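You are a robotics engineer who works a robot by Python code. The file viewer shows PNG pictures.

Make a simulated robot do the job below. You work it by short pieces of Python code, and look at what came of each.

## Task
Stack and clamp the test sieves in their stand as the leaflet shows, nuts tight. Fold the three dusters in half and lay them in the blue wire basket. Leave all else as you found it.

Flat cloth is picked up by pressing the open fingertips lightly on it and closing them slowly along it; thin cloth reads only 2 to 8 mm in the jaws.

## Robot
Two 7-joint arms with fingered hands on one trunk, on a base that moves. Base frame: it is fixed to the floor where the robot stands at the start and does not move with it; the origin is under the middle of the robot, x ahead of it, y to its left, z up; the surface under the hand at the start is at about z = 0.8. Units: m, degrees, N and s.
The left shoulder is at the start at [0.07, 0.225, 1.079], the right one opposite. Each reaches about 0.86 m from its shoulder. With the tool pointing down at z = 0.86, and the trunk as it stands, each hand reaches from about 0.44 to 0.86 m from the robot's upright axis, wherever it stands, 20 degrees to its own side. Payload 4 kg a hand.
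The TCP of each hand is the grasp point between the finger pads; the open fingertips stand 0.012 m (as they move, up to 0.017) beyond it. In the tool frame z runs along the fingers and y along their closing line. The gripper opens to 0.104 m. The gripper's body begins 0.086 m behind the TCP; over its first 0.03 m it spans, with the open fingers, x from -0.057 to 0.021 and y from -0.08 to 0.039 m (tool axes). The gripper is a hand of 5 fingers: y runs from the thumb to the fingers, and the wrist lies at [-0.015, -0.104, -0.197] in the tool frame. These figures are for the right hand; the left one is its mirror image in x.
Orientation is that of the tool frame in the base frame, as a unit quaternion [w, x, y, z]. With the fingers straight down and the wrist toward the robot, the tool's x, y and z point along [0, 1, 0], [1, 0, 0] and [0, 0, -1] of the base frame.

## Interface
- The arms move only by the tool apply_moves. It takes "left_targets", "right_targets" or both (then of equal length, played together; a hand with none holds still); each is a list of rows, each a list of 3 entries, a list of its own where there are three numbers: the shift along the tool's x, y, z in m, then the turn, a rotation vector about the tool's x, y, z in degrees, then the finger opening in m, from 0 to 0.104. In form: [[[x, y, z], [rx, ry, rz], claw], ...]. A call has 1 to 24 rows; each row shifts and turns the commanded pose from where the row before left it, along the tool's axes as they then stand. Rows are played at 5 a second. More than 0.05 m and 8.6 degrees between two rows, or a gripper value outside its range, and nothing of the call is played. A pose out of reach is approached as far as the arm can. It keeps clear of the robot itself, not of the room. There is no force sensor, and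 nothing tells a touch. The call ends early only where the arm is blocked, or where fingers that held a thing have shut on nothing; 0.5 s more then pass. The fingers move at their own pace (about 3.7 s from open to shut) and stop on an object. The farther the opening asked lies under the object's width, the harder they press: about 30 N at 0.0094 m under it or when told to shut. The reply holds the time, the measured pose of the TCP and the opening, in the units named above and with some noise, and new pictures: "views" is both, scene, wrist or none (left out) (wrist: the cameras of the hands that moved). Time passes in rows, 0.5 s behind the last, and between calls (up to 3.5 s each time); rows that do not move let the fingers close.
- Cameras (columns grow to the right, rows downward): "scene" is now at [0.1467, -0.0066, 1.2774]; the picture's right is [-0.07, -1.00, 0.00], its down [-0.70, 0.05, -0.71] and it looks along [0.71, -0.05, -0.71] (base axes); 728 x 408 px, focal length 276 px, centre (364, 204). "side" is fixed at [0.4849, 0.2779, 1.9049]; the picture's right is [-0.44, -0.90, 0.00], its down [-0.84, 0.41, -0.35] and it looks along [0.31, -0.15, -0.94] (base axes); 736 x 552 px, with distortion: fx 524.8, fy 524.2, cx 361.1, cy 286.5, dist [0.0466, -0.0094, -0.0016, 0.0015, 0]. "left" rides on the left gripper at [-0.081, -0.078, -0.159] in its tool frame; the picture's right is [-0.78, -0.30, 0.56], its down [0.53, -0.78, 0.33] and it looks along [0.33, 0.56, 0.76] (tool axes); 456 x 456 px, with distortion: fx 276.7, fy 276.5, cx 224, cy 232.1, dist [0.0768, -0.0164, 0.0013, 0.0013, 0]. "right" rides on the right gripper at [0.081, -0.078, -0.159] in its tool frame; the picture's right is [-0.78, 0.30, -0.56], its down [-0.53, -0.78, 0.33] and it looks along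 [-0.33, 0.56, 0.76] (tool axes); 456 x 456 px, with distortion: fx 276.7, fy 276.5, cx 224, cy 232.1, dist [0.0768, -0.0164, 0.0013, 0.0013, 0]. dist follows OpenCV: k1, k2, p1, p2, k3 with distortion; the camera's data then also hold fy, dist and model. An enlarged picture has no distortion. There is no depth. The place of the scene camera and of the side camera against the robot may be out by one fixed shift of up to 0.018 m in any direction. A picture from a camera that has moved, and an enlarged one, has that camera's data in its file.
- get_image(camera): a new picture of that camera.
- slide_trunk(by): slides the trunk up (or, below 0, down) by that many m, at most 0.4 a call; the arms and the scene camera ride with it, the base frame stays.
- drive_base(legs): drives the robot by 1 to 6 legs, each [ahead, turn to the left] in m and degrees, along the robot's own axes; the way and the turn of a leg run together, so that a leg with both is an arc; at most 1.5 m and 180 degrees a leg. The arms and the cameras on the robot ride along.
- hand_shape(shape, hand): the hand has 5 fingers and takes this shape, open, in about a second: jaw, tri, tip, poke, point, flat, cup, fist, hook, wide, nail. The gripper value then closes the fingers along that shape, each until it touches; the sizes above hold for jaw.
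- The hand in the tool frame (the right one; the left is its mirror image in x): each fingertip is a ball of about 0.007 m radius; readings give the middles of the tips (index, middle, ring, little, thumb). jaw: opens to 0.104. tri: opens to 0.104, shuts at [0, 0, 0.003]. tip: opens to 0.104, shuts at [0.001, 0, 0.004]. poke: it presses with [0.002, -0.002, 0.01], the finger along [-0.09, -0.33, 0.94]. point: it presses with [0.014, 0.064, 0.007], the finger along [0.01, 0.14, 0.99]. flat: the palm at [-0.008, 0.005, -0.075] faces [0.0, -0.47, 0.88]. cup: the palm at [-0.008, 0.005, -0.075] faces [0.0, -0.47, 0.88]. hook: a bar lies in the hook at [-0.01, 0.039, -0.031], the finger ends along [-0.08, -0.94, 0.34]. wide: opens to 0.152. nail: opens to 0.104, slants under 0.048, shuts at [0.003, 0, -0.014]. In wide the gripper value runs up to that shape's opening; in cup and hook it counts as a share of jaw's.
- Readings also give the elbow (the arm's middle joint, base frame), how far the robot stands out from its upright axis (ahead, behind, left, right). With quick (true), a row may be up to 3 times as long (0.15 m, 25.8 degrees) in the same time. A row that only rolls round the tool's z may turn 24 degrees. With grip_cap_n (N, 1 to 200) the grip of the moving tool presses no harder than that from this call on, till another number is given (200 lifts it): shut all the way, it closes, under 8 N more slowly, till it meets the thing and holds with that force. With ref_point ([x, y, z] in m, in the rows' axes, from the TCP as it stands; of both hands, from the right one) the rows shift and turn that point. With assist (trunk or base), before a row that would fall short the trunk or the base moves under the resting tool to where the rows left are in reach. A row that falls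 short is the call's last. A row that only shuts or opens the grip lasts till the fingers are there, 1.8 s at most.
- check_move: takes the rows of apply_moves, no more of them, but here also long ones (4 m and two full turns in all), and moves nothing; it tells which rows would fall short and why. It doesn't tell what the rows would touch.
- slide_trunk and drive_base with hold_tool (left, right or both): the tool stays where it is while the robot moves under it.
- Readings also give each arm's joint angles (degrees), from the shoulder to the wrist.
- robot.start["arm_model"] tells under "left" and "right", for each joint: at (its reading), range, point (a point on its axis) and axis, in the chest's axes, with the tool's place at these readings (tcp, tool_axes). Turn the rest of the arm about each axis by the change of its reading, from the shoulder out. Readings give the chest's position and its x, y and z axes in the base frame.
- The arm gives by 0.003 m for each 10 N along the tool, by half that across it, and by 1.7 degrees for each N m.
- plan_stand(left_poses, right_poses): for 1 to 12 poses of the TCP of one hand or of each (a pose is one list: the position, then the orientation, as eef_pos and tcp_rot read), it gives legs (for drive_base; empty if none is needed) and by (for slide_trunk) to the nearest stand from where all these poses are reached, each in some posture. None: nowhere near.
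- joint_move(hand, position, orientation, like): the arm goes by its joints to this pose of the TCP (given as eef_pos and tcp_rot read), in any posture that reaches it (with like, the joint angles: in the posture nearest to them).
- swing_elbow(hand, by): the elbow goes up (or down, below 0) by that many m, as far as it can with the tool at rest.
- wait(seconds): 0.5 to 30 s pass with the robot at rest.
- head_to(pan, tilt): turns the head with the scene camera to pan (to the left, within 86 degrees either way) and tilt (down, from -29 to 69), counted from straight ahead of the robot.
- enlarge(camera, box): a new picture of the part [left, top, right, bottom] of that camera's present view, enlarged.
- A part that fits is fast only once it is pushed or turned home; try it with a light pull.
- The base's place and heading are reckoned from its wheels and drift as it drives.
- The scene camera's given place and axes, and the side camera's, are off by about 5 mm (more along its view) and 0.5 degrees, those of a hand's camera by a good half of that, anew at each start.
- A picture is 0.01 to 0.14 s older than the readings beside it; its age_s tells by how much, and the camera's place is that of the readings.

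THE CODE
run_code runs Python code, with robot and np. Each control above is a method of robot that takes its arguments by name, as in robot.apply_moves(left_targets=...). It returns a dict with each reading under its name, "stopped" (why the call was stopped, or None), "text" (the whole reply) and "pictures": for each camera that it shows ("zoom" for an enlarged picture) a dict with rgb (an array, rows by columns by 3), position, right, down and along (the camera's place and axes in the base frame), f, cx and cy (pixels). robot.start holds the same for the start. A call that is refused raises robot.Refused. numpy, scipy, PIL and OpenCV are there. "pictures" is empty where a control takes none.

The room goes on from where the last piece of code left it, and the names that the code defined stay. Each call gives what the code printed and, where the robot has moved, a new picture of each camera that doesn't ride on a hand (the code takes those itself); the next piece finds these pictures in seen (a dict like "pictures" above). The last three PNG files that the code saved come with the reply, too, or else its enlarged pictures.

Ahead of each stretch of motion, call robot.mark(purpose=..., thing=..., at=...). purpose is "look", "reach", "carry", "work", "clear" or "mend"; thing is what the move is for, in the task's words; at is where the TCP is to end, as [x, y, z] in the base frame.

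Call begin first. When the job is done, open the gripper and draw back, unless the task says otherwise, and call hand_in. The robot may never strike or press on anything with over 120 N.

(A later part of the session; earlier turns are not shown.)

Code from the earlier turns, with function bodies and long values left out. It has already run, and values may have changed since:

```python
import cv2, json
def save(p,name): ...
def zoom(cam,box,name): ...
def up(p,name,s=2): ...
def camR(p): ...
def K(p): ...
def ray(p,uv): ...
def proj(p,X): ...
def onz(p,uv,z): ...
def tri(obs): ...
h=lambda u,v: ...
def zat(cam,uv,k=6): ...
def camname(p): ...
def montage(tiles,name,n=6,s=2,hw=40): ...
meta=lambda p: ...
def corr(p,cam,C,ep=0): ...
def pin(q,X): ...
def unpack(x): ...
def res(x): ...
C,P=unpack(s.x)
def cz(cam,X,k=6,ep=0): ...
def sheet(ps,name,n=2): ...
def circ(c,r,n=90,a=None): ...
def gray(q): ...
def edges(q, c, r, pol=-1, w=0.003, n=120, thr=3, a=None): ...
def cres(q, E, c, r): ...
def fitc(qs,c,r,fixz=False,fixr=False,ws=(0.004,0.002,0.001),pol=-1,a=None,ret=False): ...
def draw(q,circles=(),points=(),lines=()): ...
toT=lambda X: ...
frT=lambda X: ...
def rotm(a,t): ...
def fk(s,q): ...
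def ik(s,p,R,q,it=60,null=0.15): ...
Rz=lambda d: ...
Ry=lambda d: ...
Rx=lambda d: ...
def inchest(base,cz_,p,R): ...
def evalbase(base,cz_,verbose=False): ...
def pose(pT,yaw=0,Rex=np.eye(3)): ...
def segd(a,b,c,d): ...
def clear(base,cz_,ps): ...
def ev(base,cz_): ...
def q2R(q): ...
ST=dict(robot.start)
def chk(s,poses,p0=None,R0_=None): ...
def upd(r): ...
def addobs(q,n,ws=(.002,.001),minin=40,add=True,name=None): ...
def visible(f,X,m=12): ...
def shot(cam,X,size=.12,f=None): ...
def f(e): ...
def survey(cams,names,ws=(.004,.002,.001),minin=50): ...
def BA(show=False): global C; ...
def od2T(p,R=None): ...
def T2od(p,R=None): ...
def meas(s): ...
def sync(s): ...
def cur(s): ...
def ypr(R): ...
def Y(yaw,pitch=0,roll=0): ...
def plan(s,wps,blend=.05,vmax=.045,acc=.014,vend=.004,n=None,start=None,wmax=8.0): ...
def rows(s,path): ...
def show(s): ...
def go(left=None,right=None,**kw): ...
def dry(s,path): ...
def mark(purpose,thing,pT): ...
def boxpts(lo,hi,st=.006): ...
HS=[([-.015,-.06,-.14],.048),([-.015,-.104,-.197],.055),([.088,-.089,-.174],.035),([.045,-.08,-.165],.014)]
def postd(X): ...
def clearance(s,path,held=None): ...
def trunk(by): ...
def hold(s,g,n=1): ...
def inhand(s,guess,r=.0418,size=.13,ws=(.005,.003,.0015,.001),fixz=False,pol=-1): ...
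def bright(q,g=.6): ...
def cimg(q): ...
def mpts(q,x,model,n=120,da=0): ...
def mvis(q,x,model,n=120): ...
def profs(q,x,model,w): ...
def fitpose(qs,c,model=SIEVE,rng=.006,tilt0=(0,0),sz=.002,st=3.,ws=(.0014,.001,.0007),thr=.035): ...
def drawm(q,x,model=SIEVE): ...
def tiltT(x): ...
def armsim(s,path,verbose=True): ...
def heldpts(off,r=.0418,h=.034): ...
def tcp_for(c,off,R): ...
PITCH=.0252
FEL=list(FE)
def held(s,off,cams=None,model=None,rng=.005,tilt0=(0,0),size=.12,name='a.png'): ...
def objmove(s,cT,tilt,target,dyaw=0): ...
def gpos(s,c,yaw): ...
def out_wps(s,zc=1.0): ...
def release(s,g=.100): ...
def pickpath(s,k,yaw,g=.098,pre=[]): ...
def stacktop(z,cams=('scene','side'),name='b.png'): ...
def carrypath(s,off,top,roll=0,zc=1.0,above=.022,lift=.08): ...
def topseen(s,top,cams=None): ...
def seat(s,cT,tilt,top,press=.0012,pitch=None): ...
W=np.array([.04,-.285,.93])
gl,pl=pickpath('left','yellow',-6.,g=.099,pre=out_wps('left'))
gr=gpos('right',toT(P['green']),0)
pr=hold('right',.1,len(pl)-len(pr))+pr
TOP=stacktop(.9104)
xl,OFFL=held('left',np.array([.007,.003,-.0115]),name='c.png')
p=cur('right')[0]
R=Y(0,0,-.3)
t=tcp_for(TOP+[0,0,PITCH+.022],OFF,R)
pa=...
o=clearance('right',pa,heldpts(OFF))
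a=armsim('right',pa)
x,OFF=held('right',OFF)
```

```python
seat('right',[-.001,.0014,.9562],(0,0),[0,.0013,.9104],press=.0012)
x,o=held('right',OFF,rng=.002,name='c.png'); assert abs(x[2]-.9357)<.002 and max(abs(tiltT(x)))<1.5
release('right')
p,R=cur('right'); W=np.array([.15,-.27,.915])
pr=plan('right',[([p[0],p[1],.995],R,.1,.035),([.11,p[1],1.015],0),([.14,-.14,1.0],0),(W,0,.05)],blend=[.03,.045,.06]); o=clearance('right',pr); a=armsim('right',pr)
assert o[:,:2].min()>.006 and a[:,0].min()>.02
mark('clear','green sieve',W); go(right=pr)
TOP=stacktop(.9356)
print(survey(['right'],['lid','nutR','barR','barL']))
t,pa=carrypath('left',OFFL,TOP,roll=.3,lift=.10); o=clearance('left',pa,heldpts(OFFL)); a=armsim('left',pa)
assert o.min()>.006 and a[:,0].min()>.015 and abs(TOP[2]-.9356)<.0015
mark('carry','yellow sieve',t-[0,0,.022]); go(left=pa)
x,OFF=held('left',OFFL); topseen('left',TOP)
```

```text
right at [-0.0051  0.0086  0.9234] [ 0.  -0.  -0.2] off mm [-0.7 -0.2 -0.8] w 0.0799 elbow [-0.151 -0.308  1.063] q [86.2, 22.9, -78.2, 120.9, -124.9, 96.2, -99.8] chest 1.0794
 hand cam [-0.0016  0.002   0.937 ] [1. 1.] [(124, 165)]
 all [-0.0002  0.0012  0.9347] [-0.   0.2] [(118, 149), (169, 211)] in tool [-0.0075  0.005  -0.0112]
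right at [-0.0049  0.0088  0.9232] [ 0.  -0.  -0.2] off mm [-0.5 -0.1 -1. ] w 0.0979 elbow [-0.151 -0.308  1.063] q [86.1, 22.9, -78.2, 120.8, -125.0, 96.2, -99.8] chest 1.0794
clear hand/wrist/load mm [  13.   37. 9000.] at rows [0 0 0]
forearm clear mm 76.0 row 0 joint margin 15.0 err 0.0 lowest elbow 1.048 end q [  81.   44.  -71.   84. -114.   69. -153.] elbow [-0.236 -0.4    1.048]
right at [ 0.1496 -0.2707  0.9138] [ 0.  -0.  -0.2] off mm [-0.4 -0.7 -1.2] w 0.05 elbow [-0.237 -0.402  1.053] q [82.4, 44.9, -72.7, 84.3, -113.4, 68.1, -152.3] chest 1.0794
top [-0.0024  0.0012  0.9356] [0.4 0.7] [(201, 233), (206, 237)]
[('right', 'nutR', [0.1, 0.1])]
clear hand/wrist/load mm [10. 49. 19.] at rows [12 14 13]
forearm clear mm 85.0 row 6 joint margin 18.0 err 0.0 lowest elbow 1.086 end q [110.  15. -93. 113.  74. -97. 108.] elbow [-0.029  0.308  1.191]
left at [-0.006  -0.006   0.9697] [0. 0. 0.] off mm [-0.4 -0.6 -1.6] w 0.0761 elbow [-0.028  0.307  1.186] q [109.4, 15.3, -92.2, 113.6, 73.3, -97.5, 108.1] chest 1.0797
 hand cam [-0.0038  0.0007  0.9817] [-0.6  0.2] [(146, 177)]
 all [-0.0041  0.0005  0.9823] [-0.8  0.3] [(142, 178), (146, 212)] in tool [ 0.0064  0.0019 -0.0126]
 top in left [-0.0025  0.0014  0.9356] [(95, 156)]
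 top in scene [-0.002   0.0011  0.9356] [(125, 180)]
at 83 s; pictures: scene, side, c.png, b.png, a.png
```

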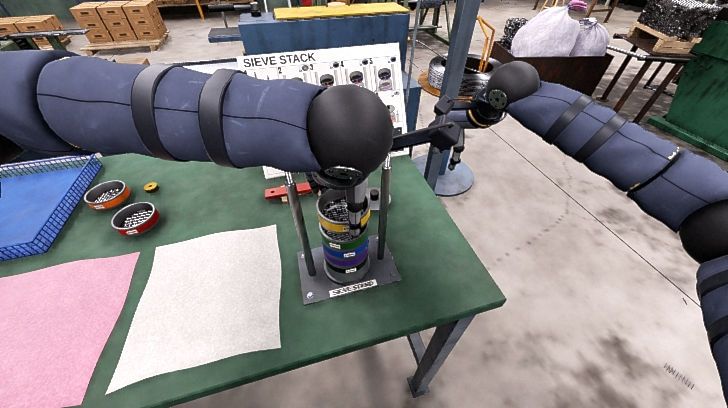

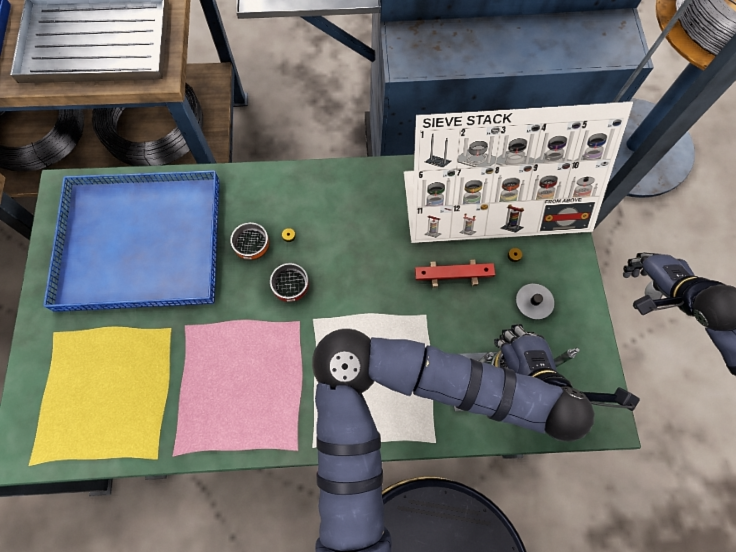

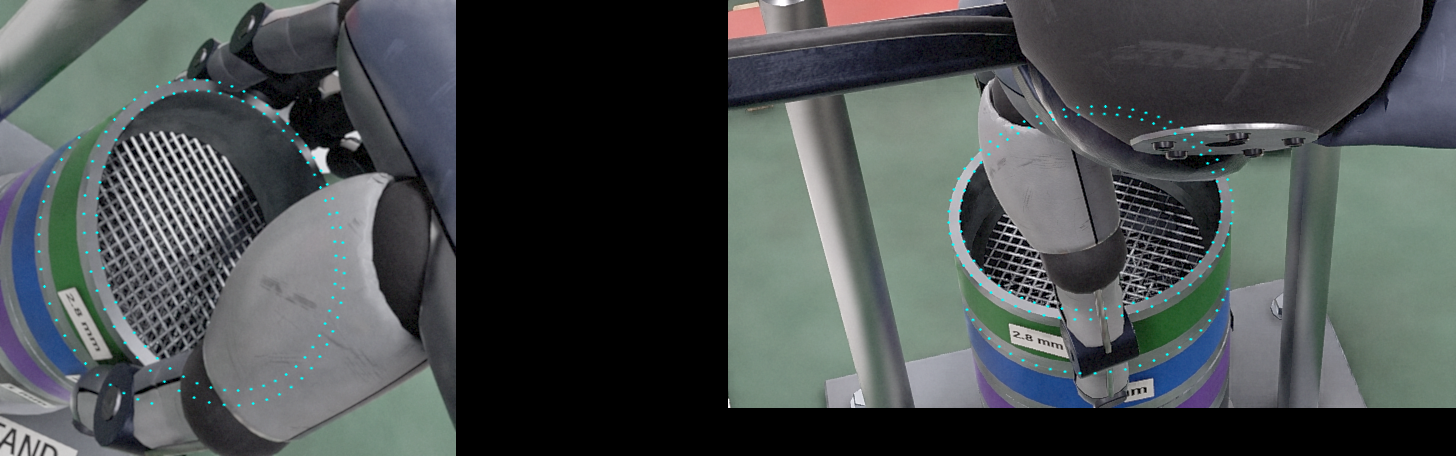

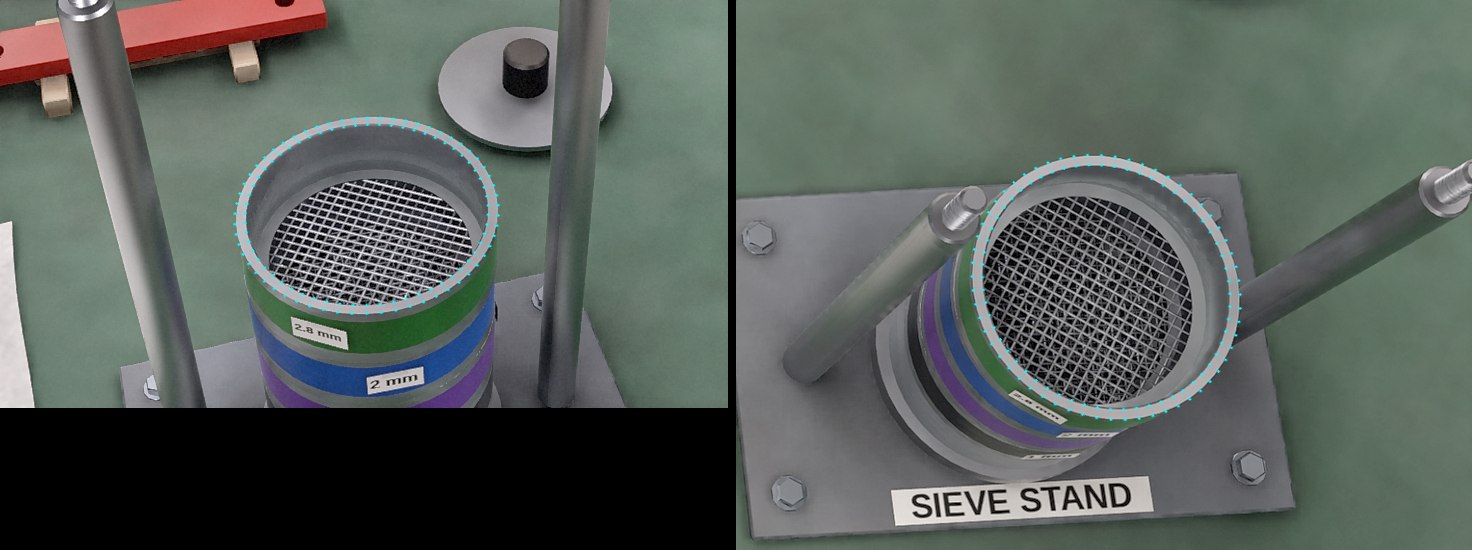

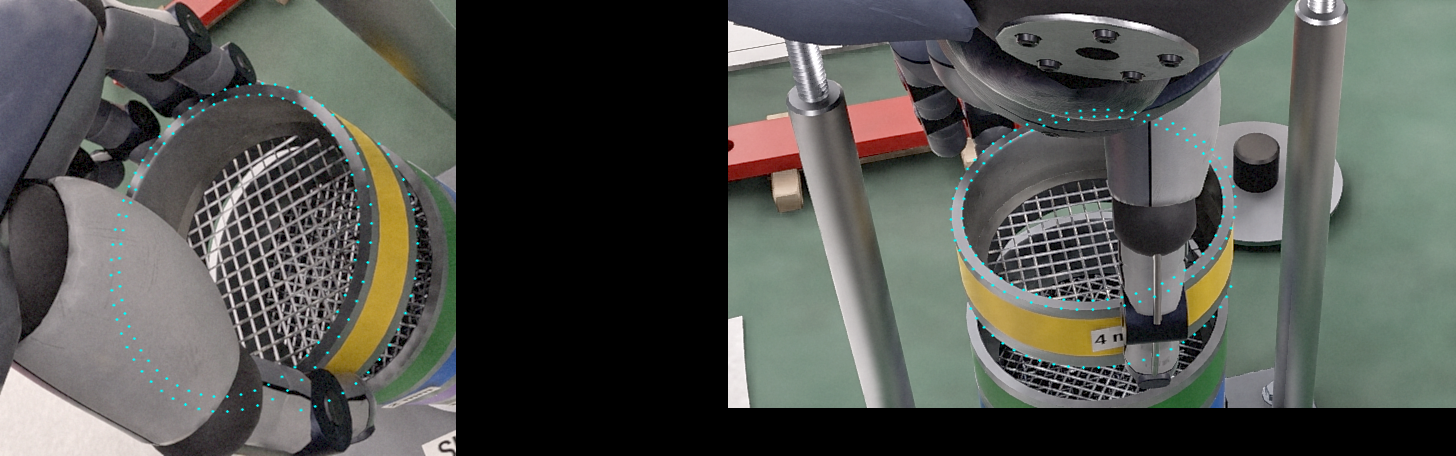

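```python
seat('left',[-.0039,.0006,.982],(-.7,.2),[-.0013,.0012,.9356],press=.001)
x,o=held('left',OFF,rng=.002,name='c.png'); assert abs(x[2]-.9608)<.002 and max(abs(tiltT(x)))<1.5
for yaw in(-8.,0.,10.):
    gl,pl=pickpath('left','orange',yaw,g=.099,pre=out_wps('left')); o=clearance('left',pl); a=armsim('left',pl); dry('left',pl)
```

```text
left at [-0.0027 -0.0053  0.9484] [-0.1 -0.2  0.8] off mm [ 0.3 -0.7 -0.7] w 0.076 elbow [-0.025  0.305  1.175] q [107.4, 14.9, -94.3, 113.9, 70.7, -96.8, 108.9] chest 1.0797
 hand cam [-0.0012  0.0009  0.962 ] [-0.4  0.8] [(137, 176)]
 all [-0.001   0.001   0.9616] [-0.6  0.4] [(142, 181), (137, 207)] in tool [ 0.0065  0.0017 -0.0131]
clear hand/wrist/load mm [   9.   44. 9000.] at rows [2 0 0]
forearm clear mm 83.0 row 0 joint margin 17.0 err 0.0 lowest elbow 1.048 end q [ 82.  49. -87.  29. 102. -49. -21.] elbow [-0.066  0.486  1.048]
left 22 rows: every row is in reach
clear hand/wrist/load mm [   9.   44. 9000.] at rows [2 0 0]
forearm clear mm 83.0 row 0 joint margin 17.0 err 0.0 lowest elbow 1.053 end q [ 83.  50. -91.  36.  95. -46.  -4.] elbow [-0.072  0.494  1.053]
left 22 rows: every row is in reach
clear hand/wrist/load mm [   9.   44. 9000.] at rows [2 0 0]
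forearm clear mm 83.0 row 0 joint margin 17.0 err 0.0 lowest elbow 1.058 end q [ 85.  51. -94.  40.  85. -46.  15.] elbow [-0.073  0.496  1.058]
left 22 rows: every row is in reach
at 84 s; pictures: scene, side, c.png
```

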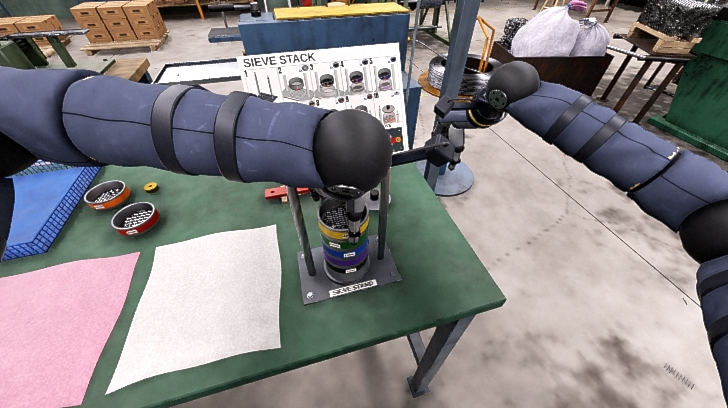

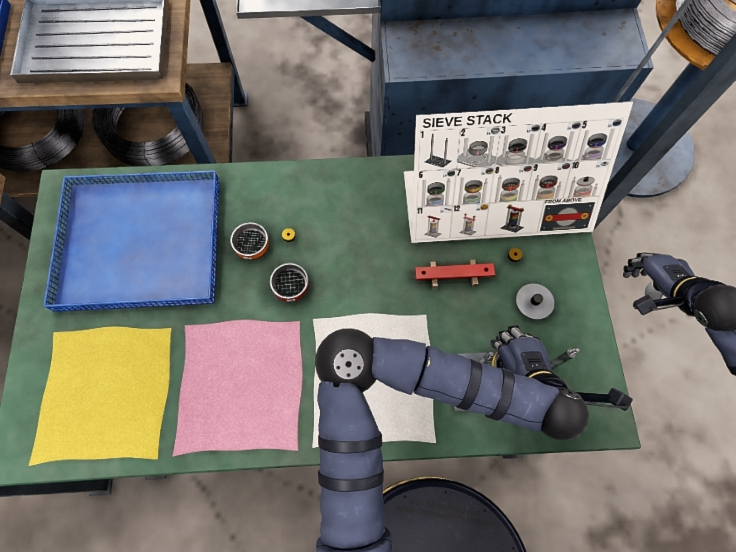

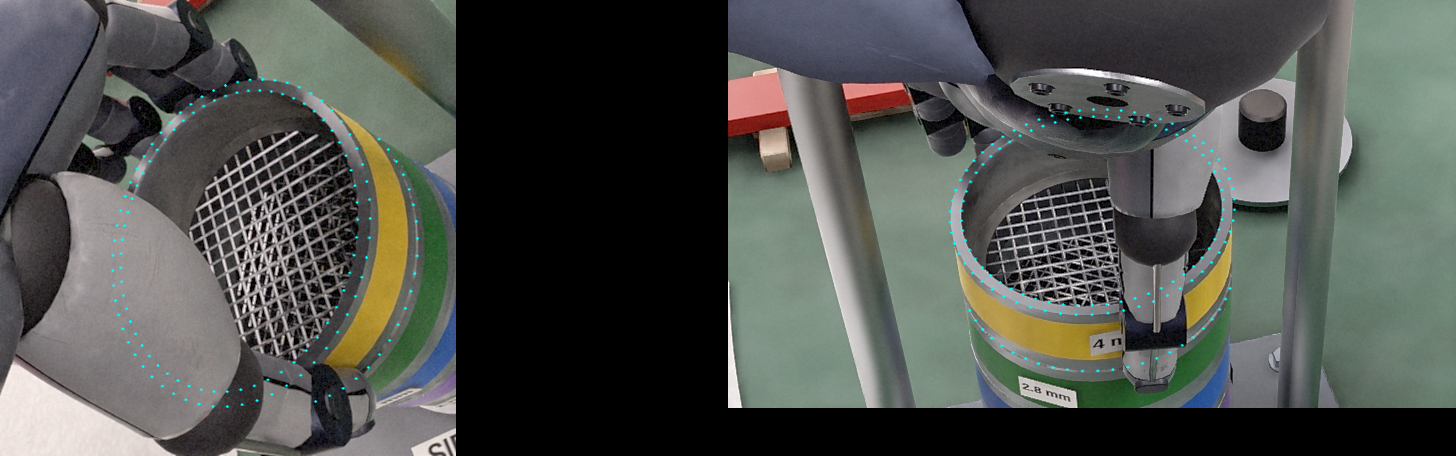

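```python
def out_wps(s,zc=1.0):
    p,R=cur(s); z=max(zc,p[2]+.065)
    return [([p[0],p[1],z-.005],R,None,.035),([.09,p[1],z],0),([.16,p[1]+(.02 if s=='left' else -.02),z-.005],0)]
release('left')
gl,pl=pickpath('left','orange',-3.,g=.099,pre=out_wps('left')); o=clearance('left',pl); a=armsim('left',pl); assert o[:,:2].min()>.006
mark('reach','orange sieve',gl); go(left=pl); go(left=hold('left',.07,2)); FEL.remove('orange')
TOP=stacktop(.9608)
xl,OFFL=held('left',np.array([.007,.003,-.0115]),name='c.png')
```

```text
left at [-0.003  -0.0053  0.9483] [-0.1 -0.2  0.8] off mm [-0.  -0.6 -0.8] w 0.0938 elbow [-0.025  0.305  1.175] q [107.4, 14.9, -94.3, 113.9, 70.7, -96.8, 108.9] chest 1.0796
clear hand/wrist/load mm [  10.   45. 9000.] at rows [0 0 0]
forearm clear mm 84.0 row 0 joint margin 16.0 err 0.0 lowest elbow 1.051 end q [ 83.  50. -89.  34.  97. -47. -10.] elbow [-0.07   0.492  1.051]
left at [0.3384 0.5166 0.8168] [-3.   0.1 -0.2] off mm [-0.7  0.5 -2.2] w 0.0938 elbow [-0.071  0.491  1.046] q [81.2, 49.7, -85.2, 33.1, 95.2, -47.8, -10.8] chest 1.0798
left at [0.3382 0.5167 0.8167] [-3.   0.2 -0.1] off mm [-0.8  0.6 -2.3] w 0.0761 elbow [-0.071  0.491  1.046] q [81.2, 49.8, -85.2, 33.2, 95.1, -47.8, -10.7] chest 1.0797
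top [-0.0007  0.0013  0.9604] [0.4 0.7] [(196, 236), (197, 237)]
 hand cam [0.3419 0.5235 0.8289] [-0.2  0. ] [(153, 177)]
 all [0.3416 0.5235 0.8293] [-0.2  0.2] [(152, 172), (167, 225)] in tool [ 0.0069  0.0029 -0.0126]
at 92 s; pictures: scene, side, b.png, c.png
```

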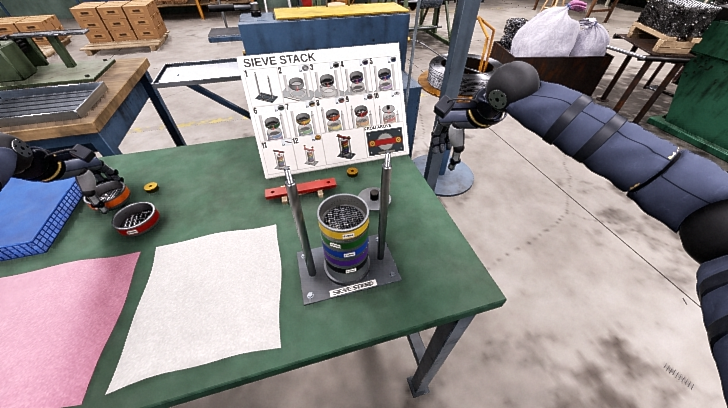

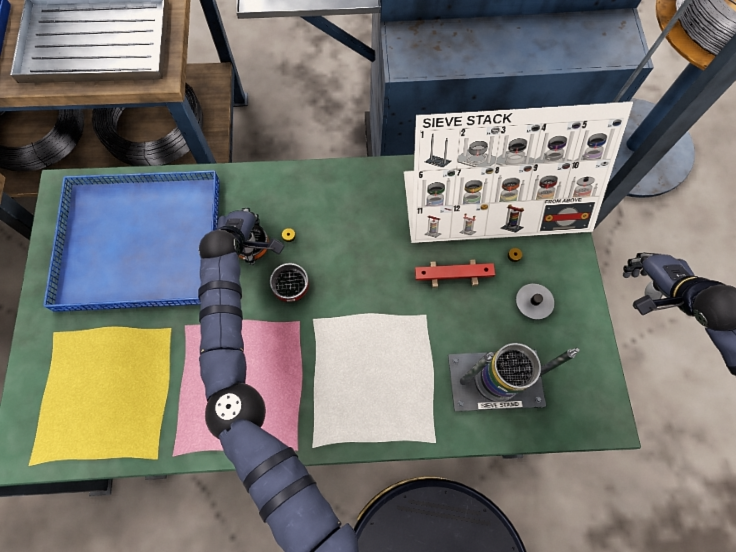

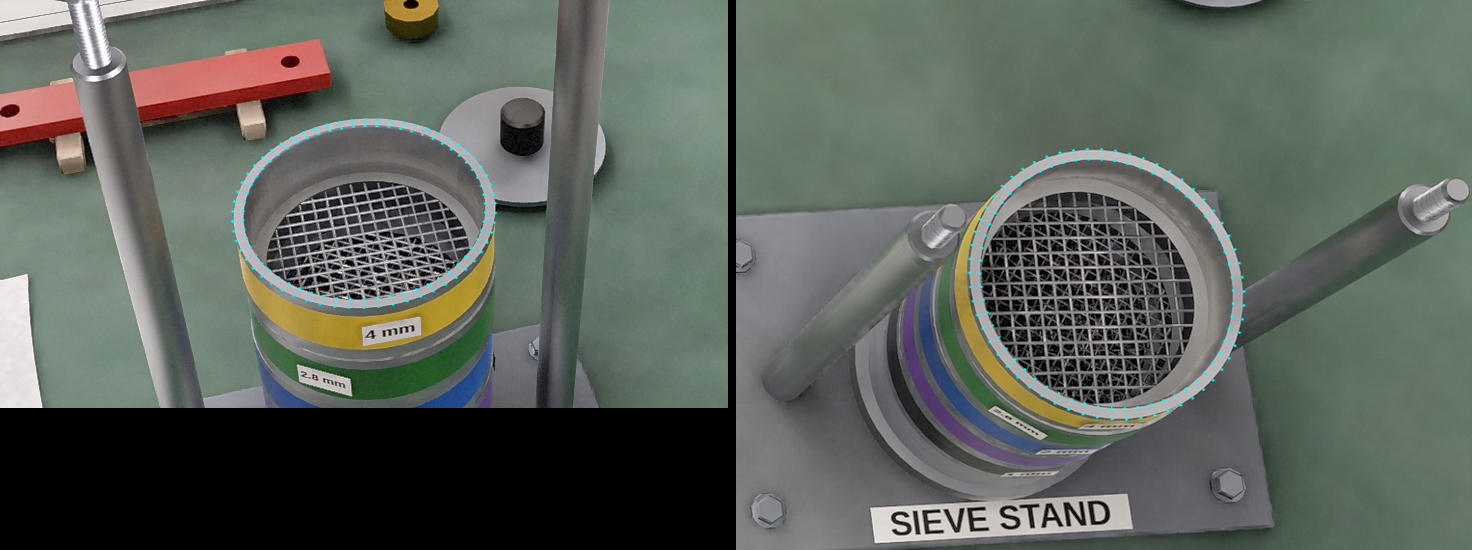

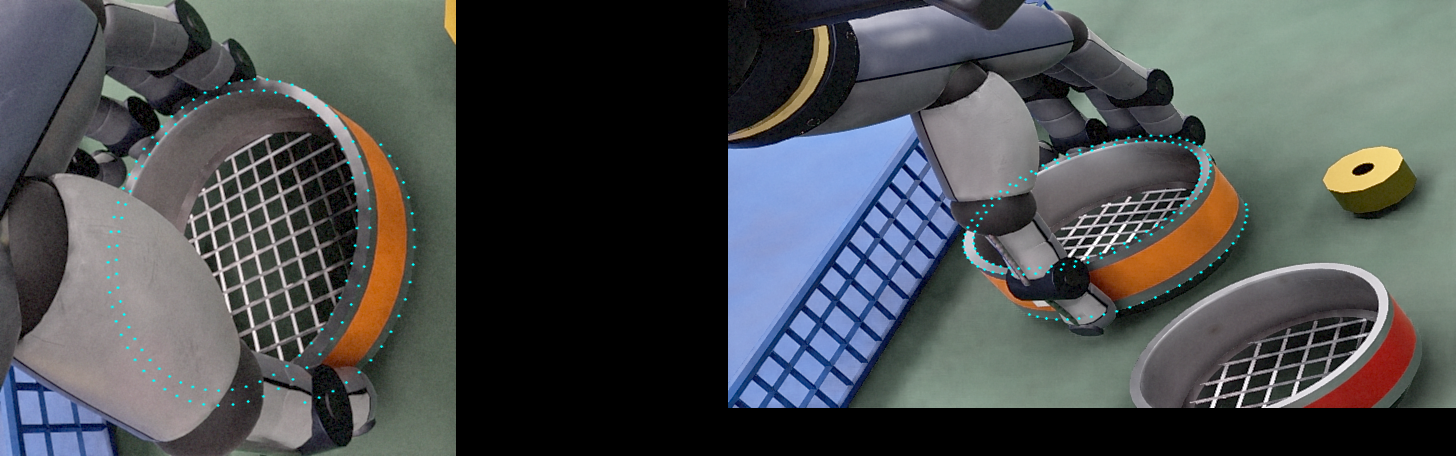

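```python
t,pa=carrypath('left',OFFL,TOP,roll=.5,lift=.09); o=clearance('left',pa,heldpts(OFFL)); a=armsim('left',pa)
assert o.min()>.006 and a[:,0].min()>.015
mark('carry','orange sieve',t-[0,0,.022]); go(left=pa)
x,OFF=held('left',OFFL); topseen('left',TOP)
```

```text
clear hand/wrist/load mm [10. 63. 19.] at rows [20 20 20]
forearm clear mm 101.0 row 15 joint margin 15.0 err 0.0 lowest elbow 1.054 end q [ 110.   15.  -89.  112.   75. -100.  105.] elbow [-0.03   0.308  1.192]
left at [-0.0036 -0.0055  0.9933] [-0.1 -0.1  0.4] off mm [ 0.1  0.1 -1.6] w 0.076 elbow [-0.035  0.31   1.203] q [112.6, 15.4, -91.4, 112.0, 76.5, -97.6, 105.9] chest 1.0795
 hand cam [-0.0015  0.0015  1.0069] [0.2 0.4] [(142, 177)]
 all [-0.0017  0.0012  1.0069] [-0.6  0.2] [(128, 174), (163, 196)] in tool [ 0.0068  0.0019 -0.0136]
 top in left [-0.0008  0.0018  0.9604] [(91, 149)]
 top in scene [-0.0004  0.0011  0.9604] [(131, 182)]
at 96 s; pictures: scene, side, a.png
```

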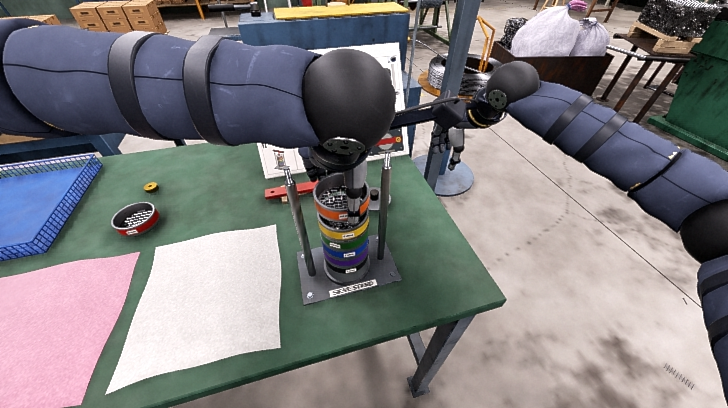

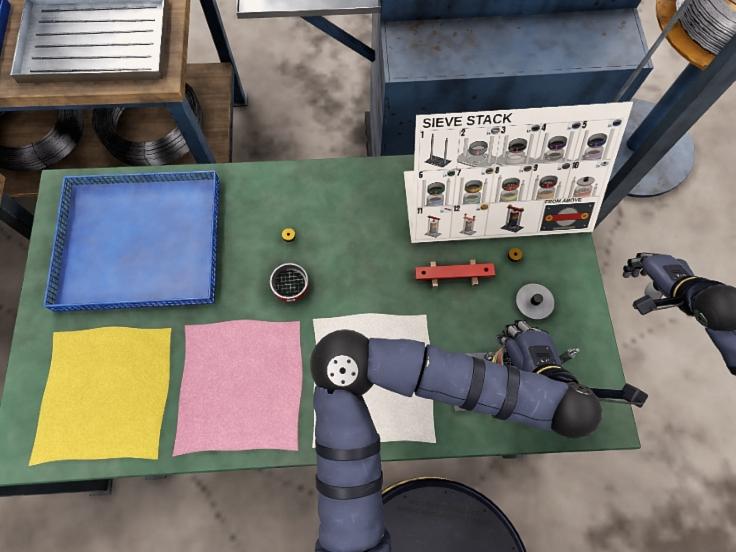

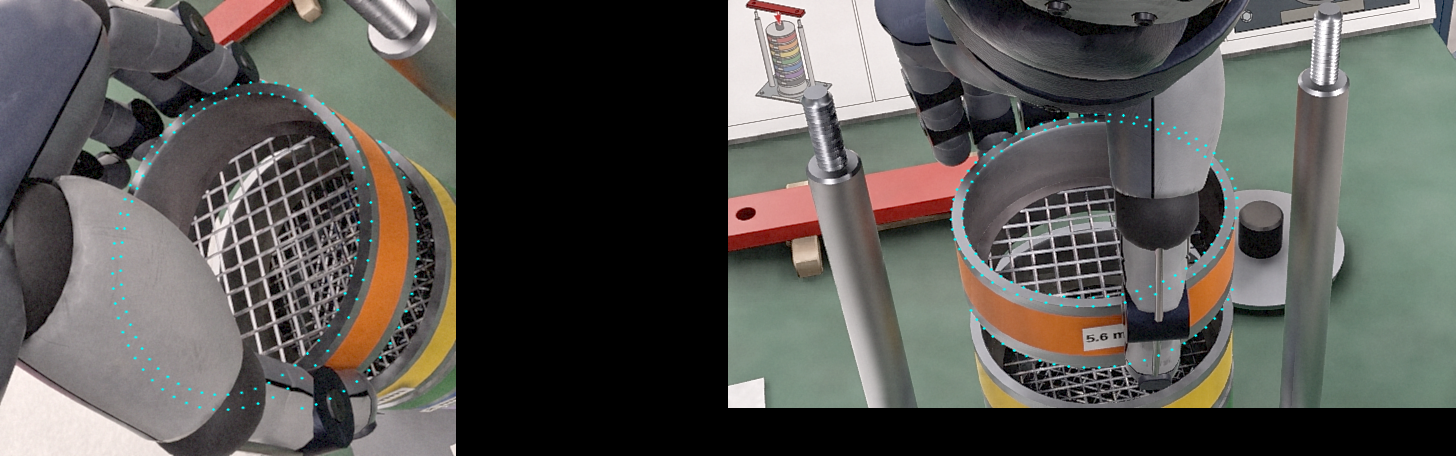

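```python
seat('left',[-.0016,.0013,1.0069],(-.2,.2),[-.0003,.0012,.9604],press=.001)
x,o=held('left',OFF,rng=.002,name='c.png'); assert abs(x[2]-.9858)<.002 and max(abs(tiltT(x)))<1.5
release('left')
gl,pl=pickpath('left','red',3.,g=.099,pre=out_wps('left')); o=clearance('left',pl); a=armsim('left',pl); assert o[:,:2].min()>.006
mark('reach','red sieve',gl); go(left=pl+[(gl,Y(3.),.07)]*2); FEL.remove('red')
TOP=stacktop(.9856); assert abs(TOP[2]-.9856)<.0015
xl,OFFL=held('left',np.array([.007,.003,-.0115]),name='c.png'); assert max(abs(tiltT(xl)))<2
t,pa=carrypath('left',OFFL,TOP,roll=.5,lift=.09); o=clearance('left',pa,heldpts(OFFL)); a=armsim('left',pa)
assert o.min()>.006 and a[:,0].min()>.015
mark('carry','red sieve',t-[0,0,.022]); go(left=pa)
x,OFF=held('left',OFFL); topseen('left',TOP)
```

```text
left at [-0.0024 -0.0062  0.9728] [-0.1 -0.1  0.4] off mm [-0.1 -0.5  0.2] w 0.076 elbow [-0.029  0.308  1.192] q [110.5, 15.2, -93.1, 112.8, 74.0, -96.6, 107.3] chest 1.0795
 hand cam [-0.0006  0.0005  0.9872] [-0.1  1. ] [(135, 164)]
 all [-0.0005  0.0006  0.9868] [-0.5  0.6] [(136, 169), (141, 197)] in tool [ 0.0068  0.0019 -0.0139]
left at [-0.0023 -0.0062  0.972 ] [-0.1 -0.1  0.4] off mm [ 0.  -0.6 -0.6] w 0.0945 elbow [-0.029  0.308  1.192] q [110.5, 15.2, -93.2, 112.8, 74.0, -96.6, 107.4] chest 1.0795
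clear hand/wrist/load mm [  10.   58. 9000.] at rows [0 0 0]
forearm clear mm 102.0 row 0 joint margin 16.0 err 0.0 lowest elbow 1.078 end q [  91.   69. -103.   87.   65.  -49.   45.] elbow [-0.144  0.57   1.078]
left at [0.2337 0.4266 0.8173] [ 2.9  0.2 -0.3] off mm [-0.3  0.1 -1.7] w 0.0779 elbow [-0.144  0.57   1.079] q [91.6, 68.8, -103.5, 86.9, 66.0, -48.6, 44.7] chest 1.0795
top [0.0003 0.0012 0.9857] [0.5 0.7] [(182, 236), (197, 236)]
 hand cam [0.2366 0.4334 0.8287] [-0.1  0.1] [(157, 192)]
 all [0.2365 0.4332 0.8292] [-0.3  0.2] [(153, 173), (166, 226)] in tool [ 0.0064  0.0031 -0.012 ]
clear hand/wrist/load mm [20. 81. 19.] at rows [18 18 18]
forearm clear mm 120.0 row 10 joint margin 16.0 err 0.0 lowest elbow 1.083 end q [115.  15. -89. 110.  79. -99. 103.] elbow [-0.04   0.311  1.216]
left at [-0.003  -0.0053  1.0197] [-0.1 -0.1  0.5] off mm [-0.2 -0.1 -1.1] w 0.0769 elbow [-0.04   0.312  1.217] q [115.1, 15.5, -89.6, 109.8, 79.4, -98.6, 103.4] chest 1.0791
 hand cam [-0.0002  0.0016  1.0318] [0.2 0. ] [(142, 178)]
 all [-0.0003  0.0014  1.0321] [0.6 0.1] [(141, 177), (156, 215)] in tool [ 0.0068  0.0027 -0.0124]
 top in left [-0.0001  0.0012  0.9857] [(98, 157)]
 top in scene [0.0006 0.0009 0.9857] [(131, 182)]
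at 109 s; pictures: scene, side, b.png, c.png, a.png
```

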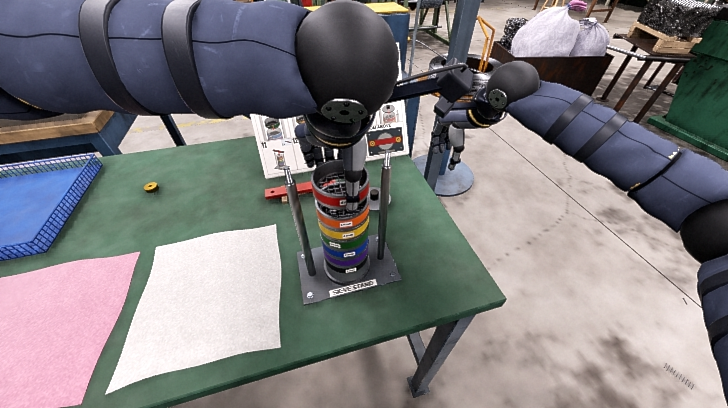

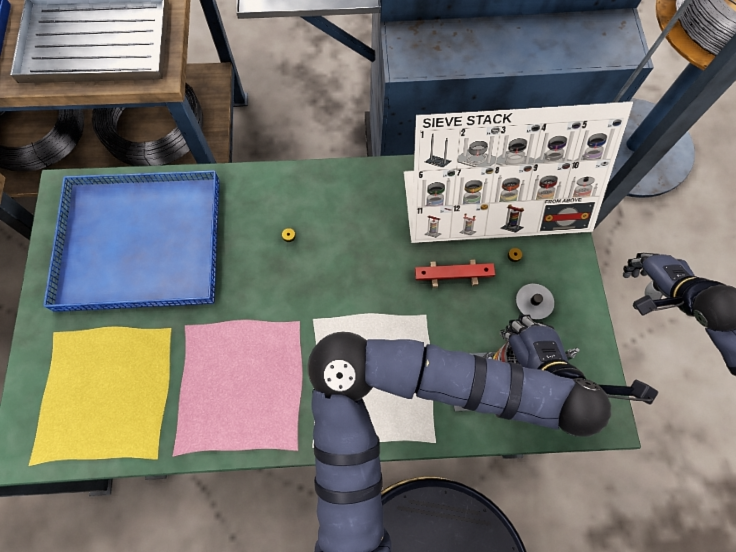

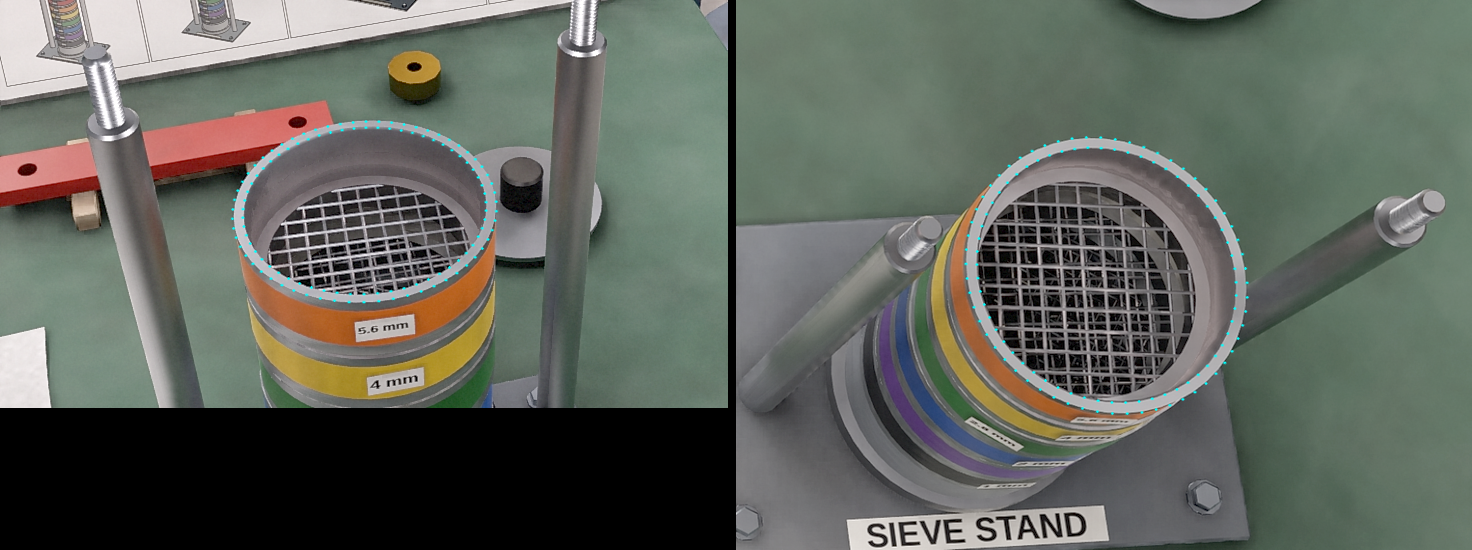

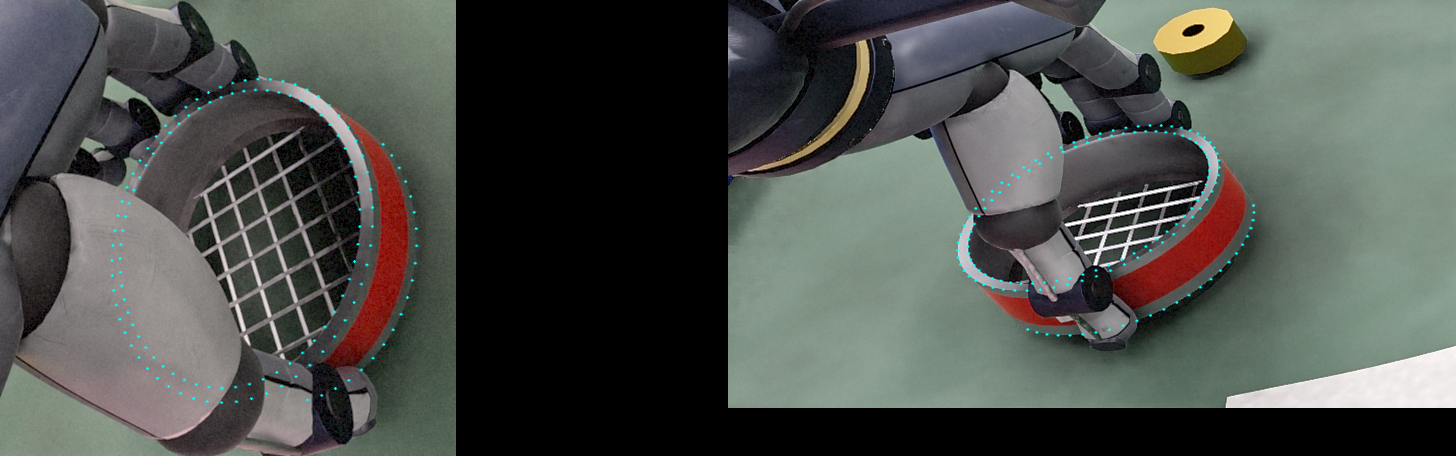

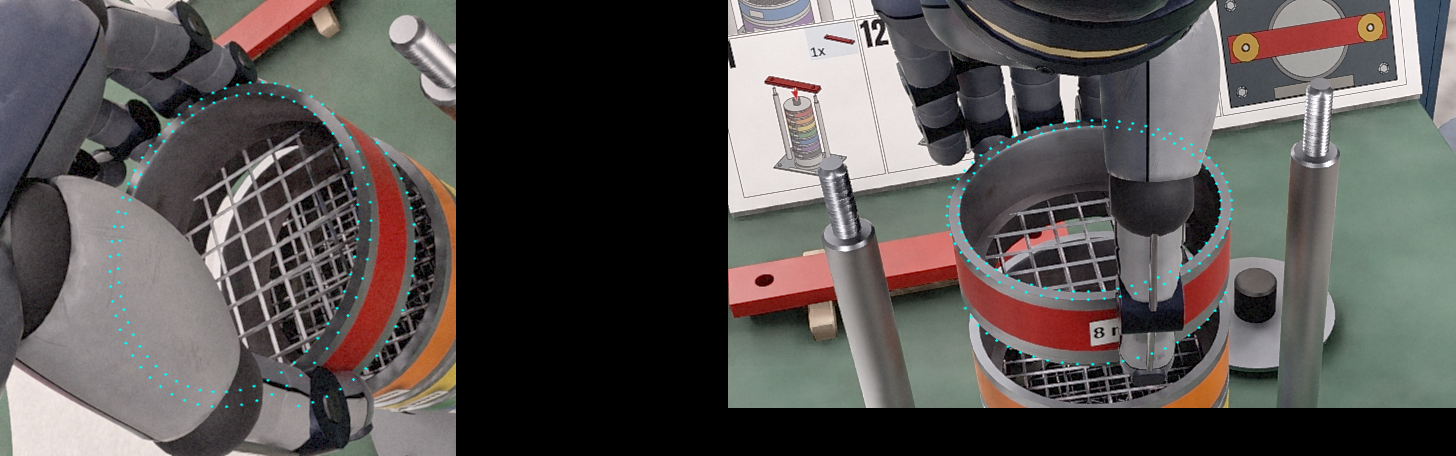

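```python
TIP=[(.00295,0,'all')]
def tipobs(n,cams,add=True,rng=.003):
    out=[]
    for cm in cams:
        q=shot(cm,P[n],size=.03)
        if q is None: continue
        x,i=fitpose([q],P[n],TIP,rng=rng,sz=1e-5,st=.01,ws=(.0007,.0005,.0004)); print(n,cm,toT(x[:3]),i); out.append((q,x,i))
    return out
T1=tipobs('postR',['left','scene','right'])+tipobs('postL',['left','scene','right'])
def crop(q,X,im,hw=110):
    u=pin(q,X)[0]; a=np.asarray(im['rgb']); M=np.float32([[1,0,hw-u[0]],[0,1,hw-u[1]]]); return {'rgb':cv2.warpAffine(a,M,(2*hw,2*hw))}
sheet([crop(q,x[:3],drawm(q,x,TIP)) for q,x,i in T1],'b.png',5)
seat('left',[-.0002,.0015,1.0319],(.3,0),[.0001,.0011,.9857],press=.001)
x,o=held('left',OFF,rng=.002,name='c.png'); print(ST['right_fingertips'])
```

```text
postR left [ 0.0011 -0.069   1.0603] [(119, 120)]
postR scene [ 0.0011 -0.069   1.0603] [(110, 111)]
postL left [0.0007 0.0704 1.0603] [(38, 40)]
postL scene [0.0007 0.0711 1.0603] [(98, 104)]
left at [-0.0026 -0.0059  0.9982] [-0.1  0.1  0.1] off mm [-0.1 -0.3 -0.7] w 0.0767 elbow [-0.035  0.311  1.205] q [113.0, 15.6, -91.0, 111.4, 77.1, -97.4, 105.3] chest 1.0792
 hand cam [0.0002 0.0012 1.0103] [-0.4  0.1] [(128, 163)]
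 all [0.     0.001  1.0108] [-0.1  0.4] [(133, 168), (153, 203)] in tool [ 0.0069  0.0026 -0.0126]
[[0.0055, 0.0319, 0.0039], [-0.012, 0.0321, 0.0038], [-0.0275, 0.033, 0.0002], [-0.0428, 0.034, -0.012], [0.0005, -0.033, 0.0025]]
at 110 s; pictures: scene, side, b.png, c.png
```

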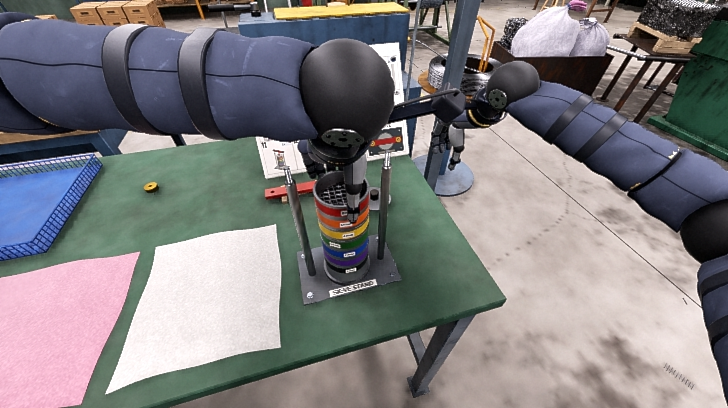

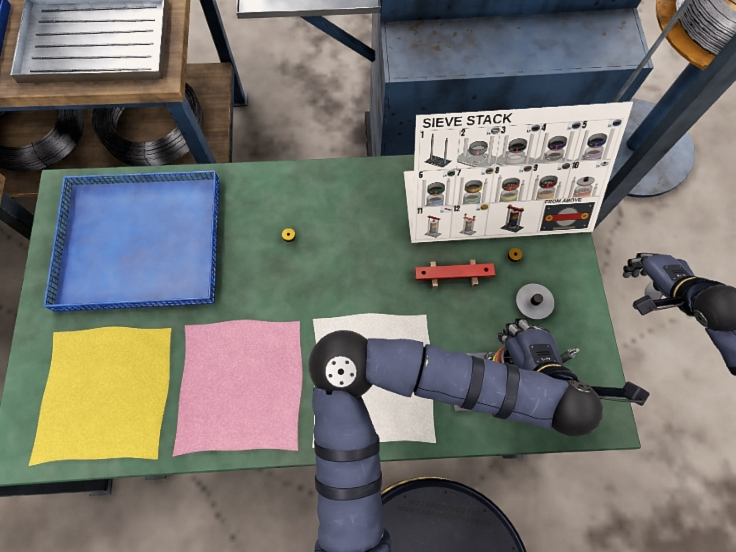

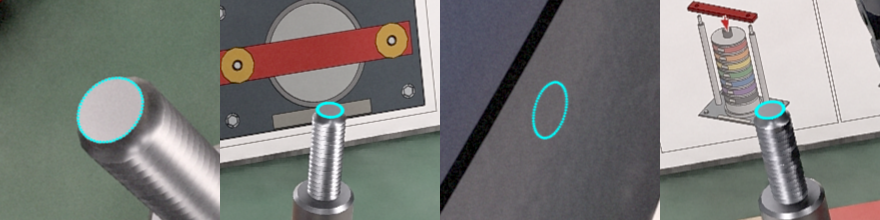

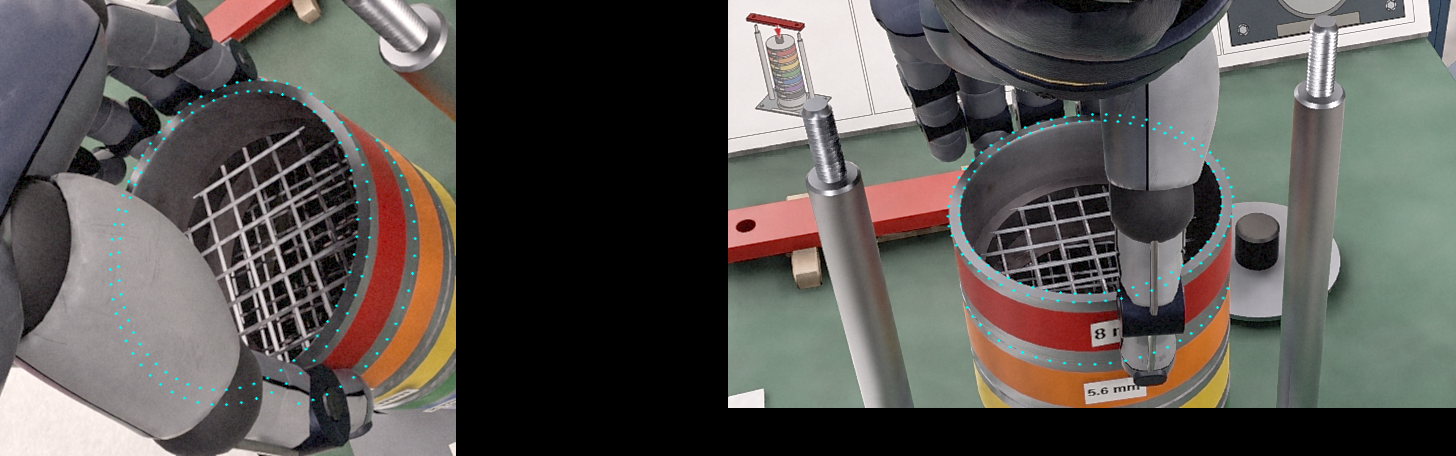

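```python
PL=np.array([.0007,.0711,1.0603]); PR=np.array([.0011,-.069,1.0603])
def postd(X):
    d=[np.hypot(np.hypot(X[:,0]-c[0],X[:,1]-c[1]),np.maximum(X[:,2]-zt,0))-r for c in(PL,PR) for zt,r in((1.03,.008),(1.057,.004))]
    return np.min(d,axis=0)
def stackd(X,top=1.011): return np.hypot(np.maximum(np.hypot(X[:,0],X[:,1]-.001)-.042,0),np.maximum(X[:,2]-top,0))
def stackclear(s,path,top=1.011):
    mx=np.array([-1 if s=='left' else 1,1,1]); d=[min(stackd(((np.array(c)*mx)@R.T+p)[None],top)[0]-r for c,r in HS) for p,R,g in path]; print('camera/wrist to stack mm',round(min(d)*1000),np.argmin(d)); return min(d)
p,R=cur('left'); WL=np.array([.22,.22,.93])
pl=plan('left',[([p[0],p[1],1.06],R,.1,.035),([.11,p[1]+.005,1.06],0),(WL,0,.048)],blend=[.025,.06]); clearance('left',pl); armsim('left',pl)
kn=toT(P['lid']); kn[2]=.8162; RL=Y(0,0,8); gr=kn-RL@[-.002,0,.0035]; print(kn,gr)
pr=plan('right',[(gr+[.003,-.008,.06],RL,.042),(gr,RL,.042,.02)],blend=.035); clearance('right',pr); armsim('right',pr); stackclear('right',pr); dry('right',pr); print(len(pl),len(pr))
```

```text
clear hand/wrist/load mm [  18.   78. 9000.] at rows [0 0 0]
forearm clear mm 103.0 row 7 joint margin 15.0 err 0.0 lowest elbow 1.124 end q [102.  48. -98.  95.  65. -71.  63.] elbow [-0.068  0.486  1.124]
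[ 0.169  -0.1081  0.8162] [ 0.169  -0.1066  0.8199]
clear hand/wrist/load mm [  84.   39. 9000.] at rows [8 8 0]
forearm clear mm 44.0 row 8 joint margin 21.0 err 0.0 lowest elbow 0.997 end q [  73.   29.  -76.   84. -126.   62. -132.] elbow [-0.183 -0.336  0.997]
camera/wrist to stack mm 15 8
right 9 rows: every row is in reach
13 9
at 110 s; pictures: scene, side
```

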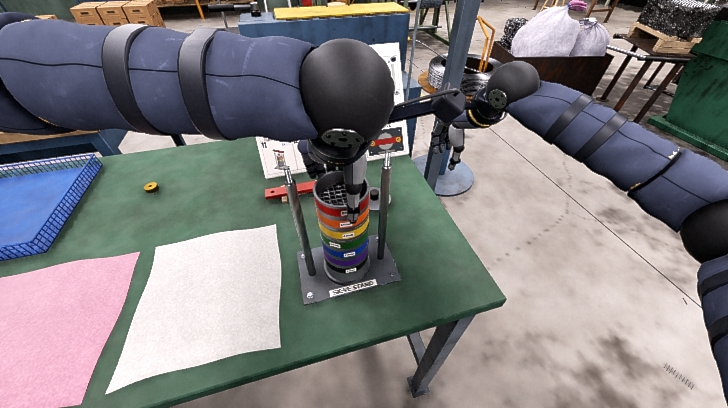

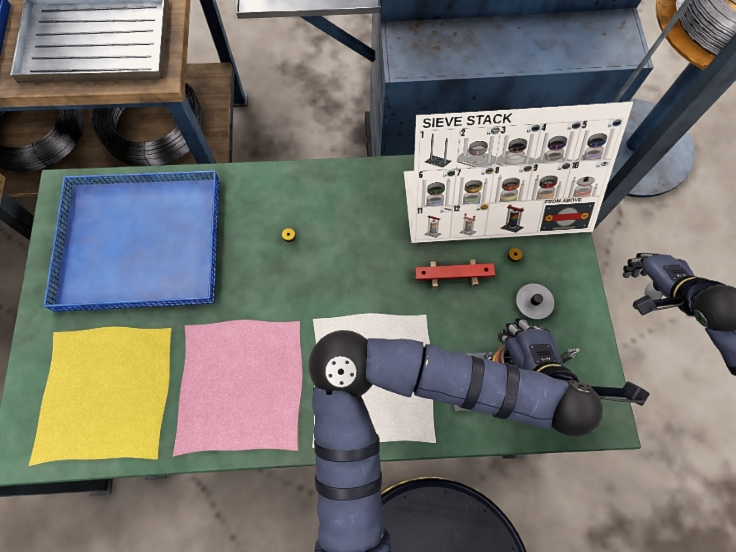

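```python
release('left')
p,R=cur('left')
pl=plan('left',[([p[0],p[1],1.06],R,.1,.035),([.11,p[1]+.005,1.06],0),(WL,0,.048)],blend=[.025,.06])
RL=Y(-4,0,8); gr=kn-RL@[-.002,0,.0035]+[0,0,.0008]
pr=plan('right',[(gr+[.004,-.008,.06],RL,.042),(gr,RL,.042,.02)],blend=.035); clearance('right',pr); armsim('right',pr); stackclear('right',pr)
pr=hold('right',.05,7)+pr
mark('reach','lid',gr); go(left=pl,right=pr)
TOP=stacktop(1.0108)
q=shot('right',P['lid'],size=.12); q2=shot('scene',P['lid'],size=.12); sheet([bright(draw(q,[(P['lid'],.0418)]),.7),q2],'a.png')
```

```text
left at [-0.0025 -0.006   0.998 ] [-0.1  0.1  0.1] off mm [ 0.  -0.4 -0.9] w 0.0965 elbow [-0.035  0.311  1.205] q [113.0, 15.6, -91.1, 111.4, 77.0, -97.4, 105.4] chest 1.0791
clear hand/wrist/load mm [  85.   32. 9000.] at rows [8 8 0]
forearm clear mm 37.0 row 8 joint margin 22.0 err 0.0 lowest elbow 0.998 end q [  73.   29.  -76.   85. -128.   64. -127.] elbow [-0.181 -0.334  0.998]
camera/wrist to stack mm 16 8
left at [0.2193 0.2204 0.9285] [-0.1  0.   0. ] off mm [-0.7  0.4 -1.5] w 0.0472 elbow [-0.067  0.486  1.122] q [100.9, 48.5, -97.3, 94.7, 64.9, -71.5, 62.8] chest 1.0798
right at [ 0.1685 -0.1062  0.8211] [-3.8 -0.3  7.9] off mm [-0.6  0.4  0.4] w 0.0427 elbow [-0.182 -0.335  0.999] q [73.4, 29.0, -76.7, 85.3, -128.7, 63.5, -126.3] chest 1.0798
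top [-0.0005  0.0007  1.0105] [0.3 0.8] [(194, 235), (195, 237)]
at 116 s; pictures: scene, side, b.png, a.png
```

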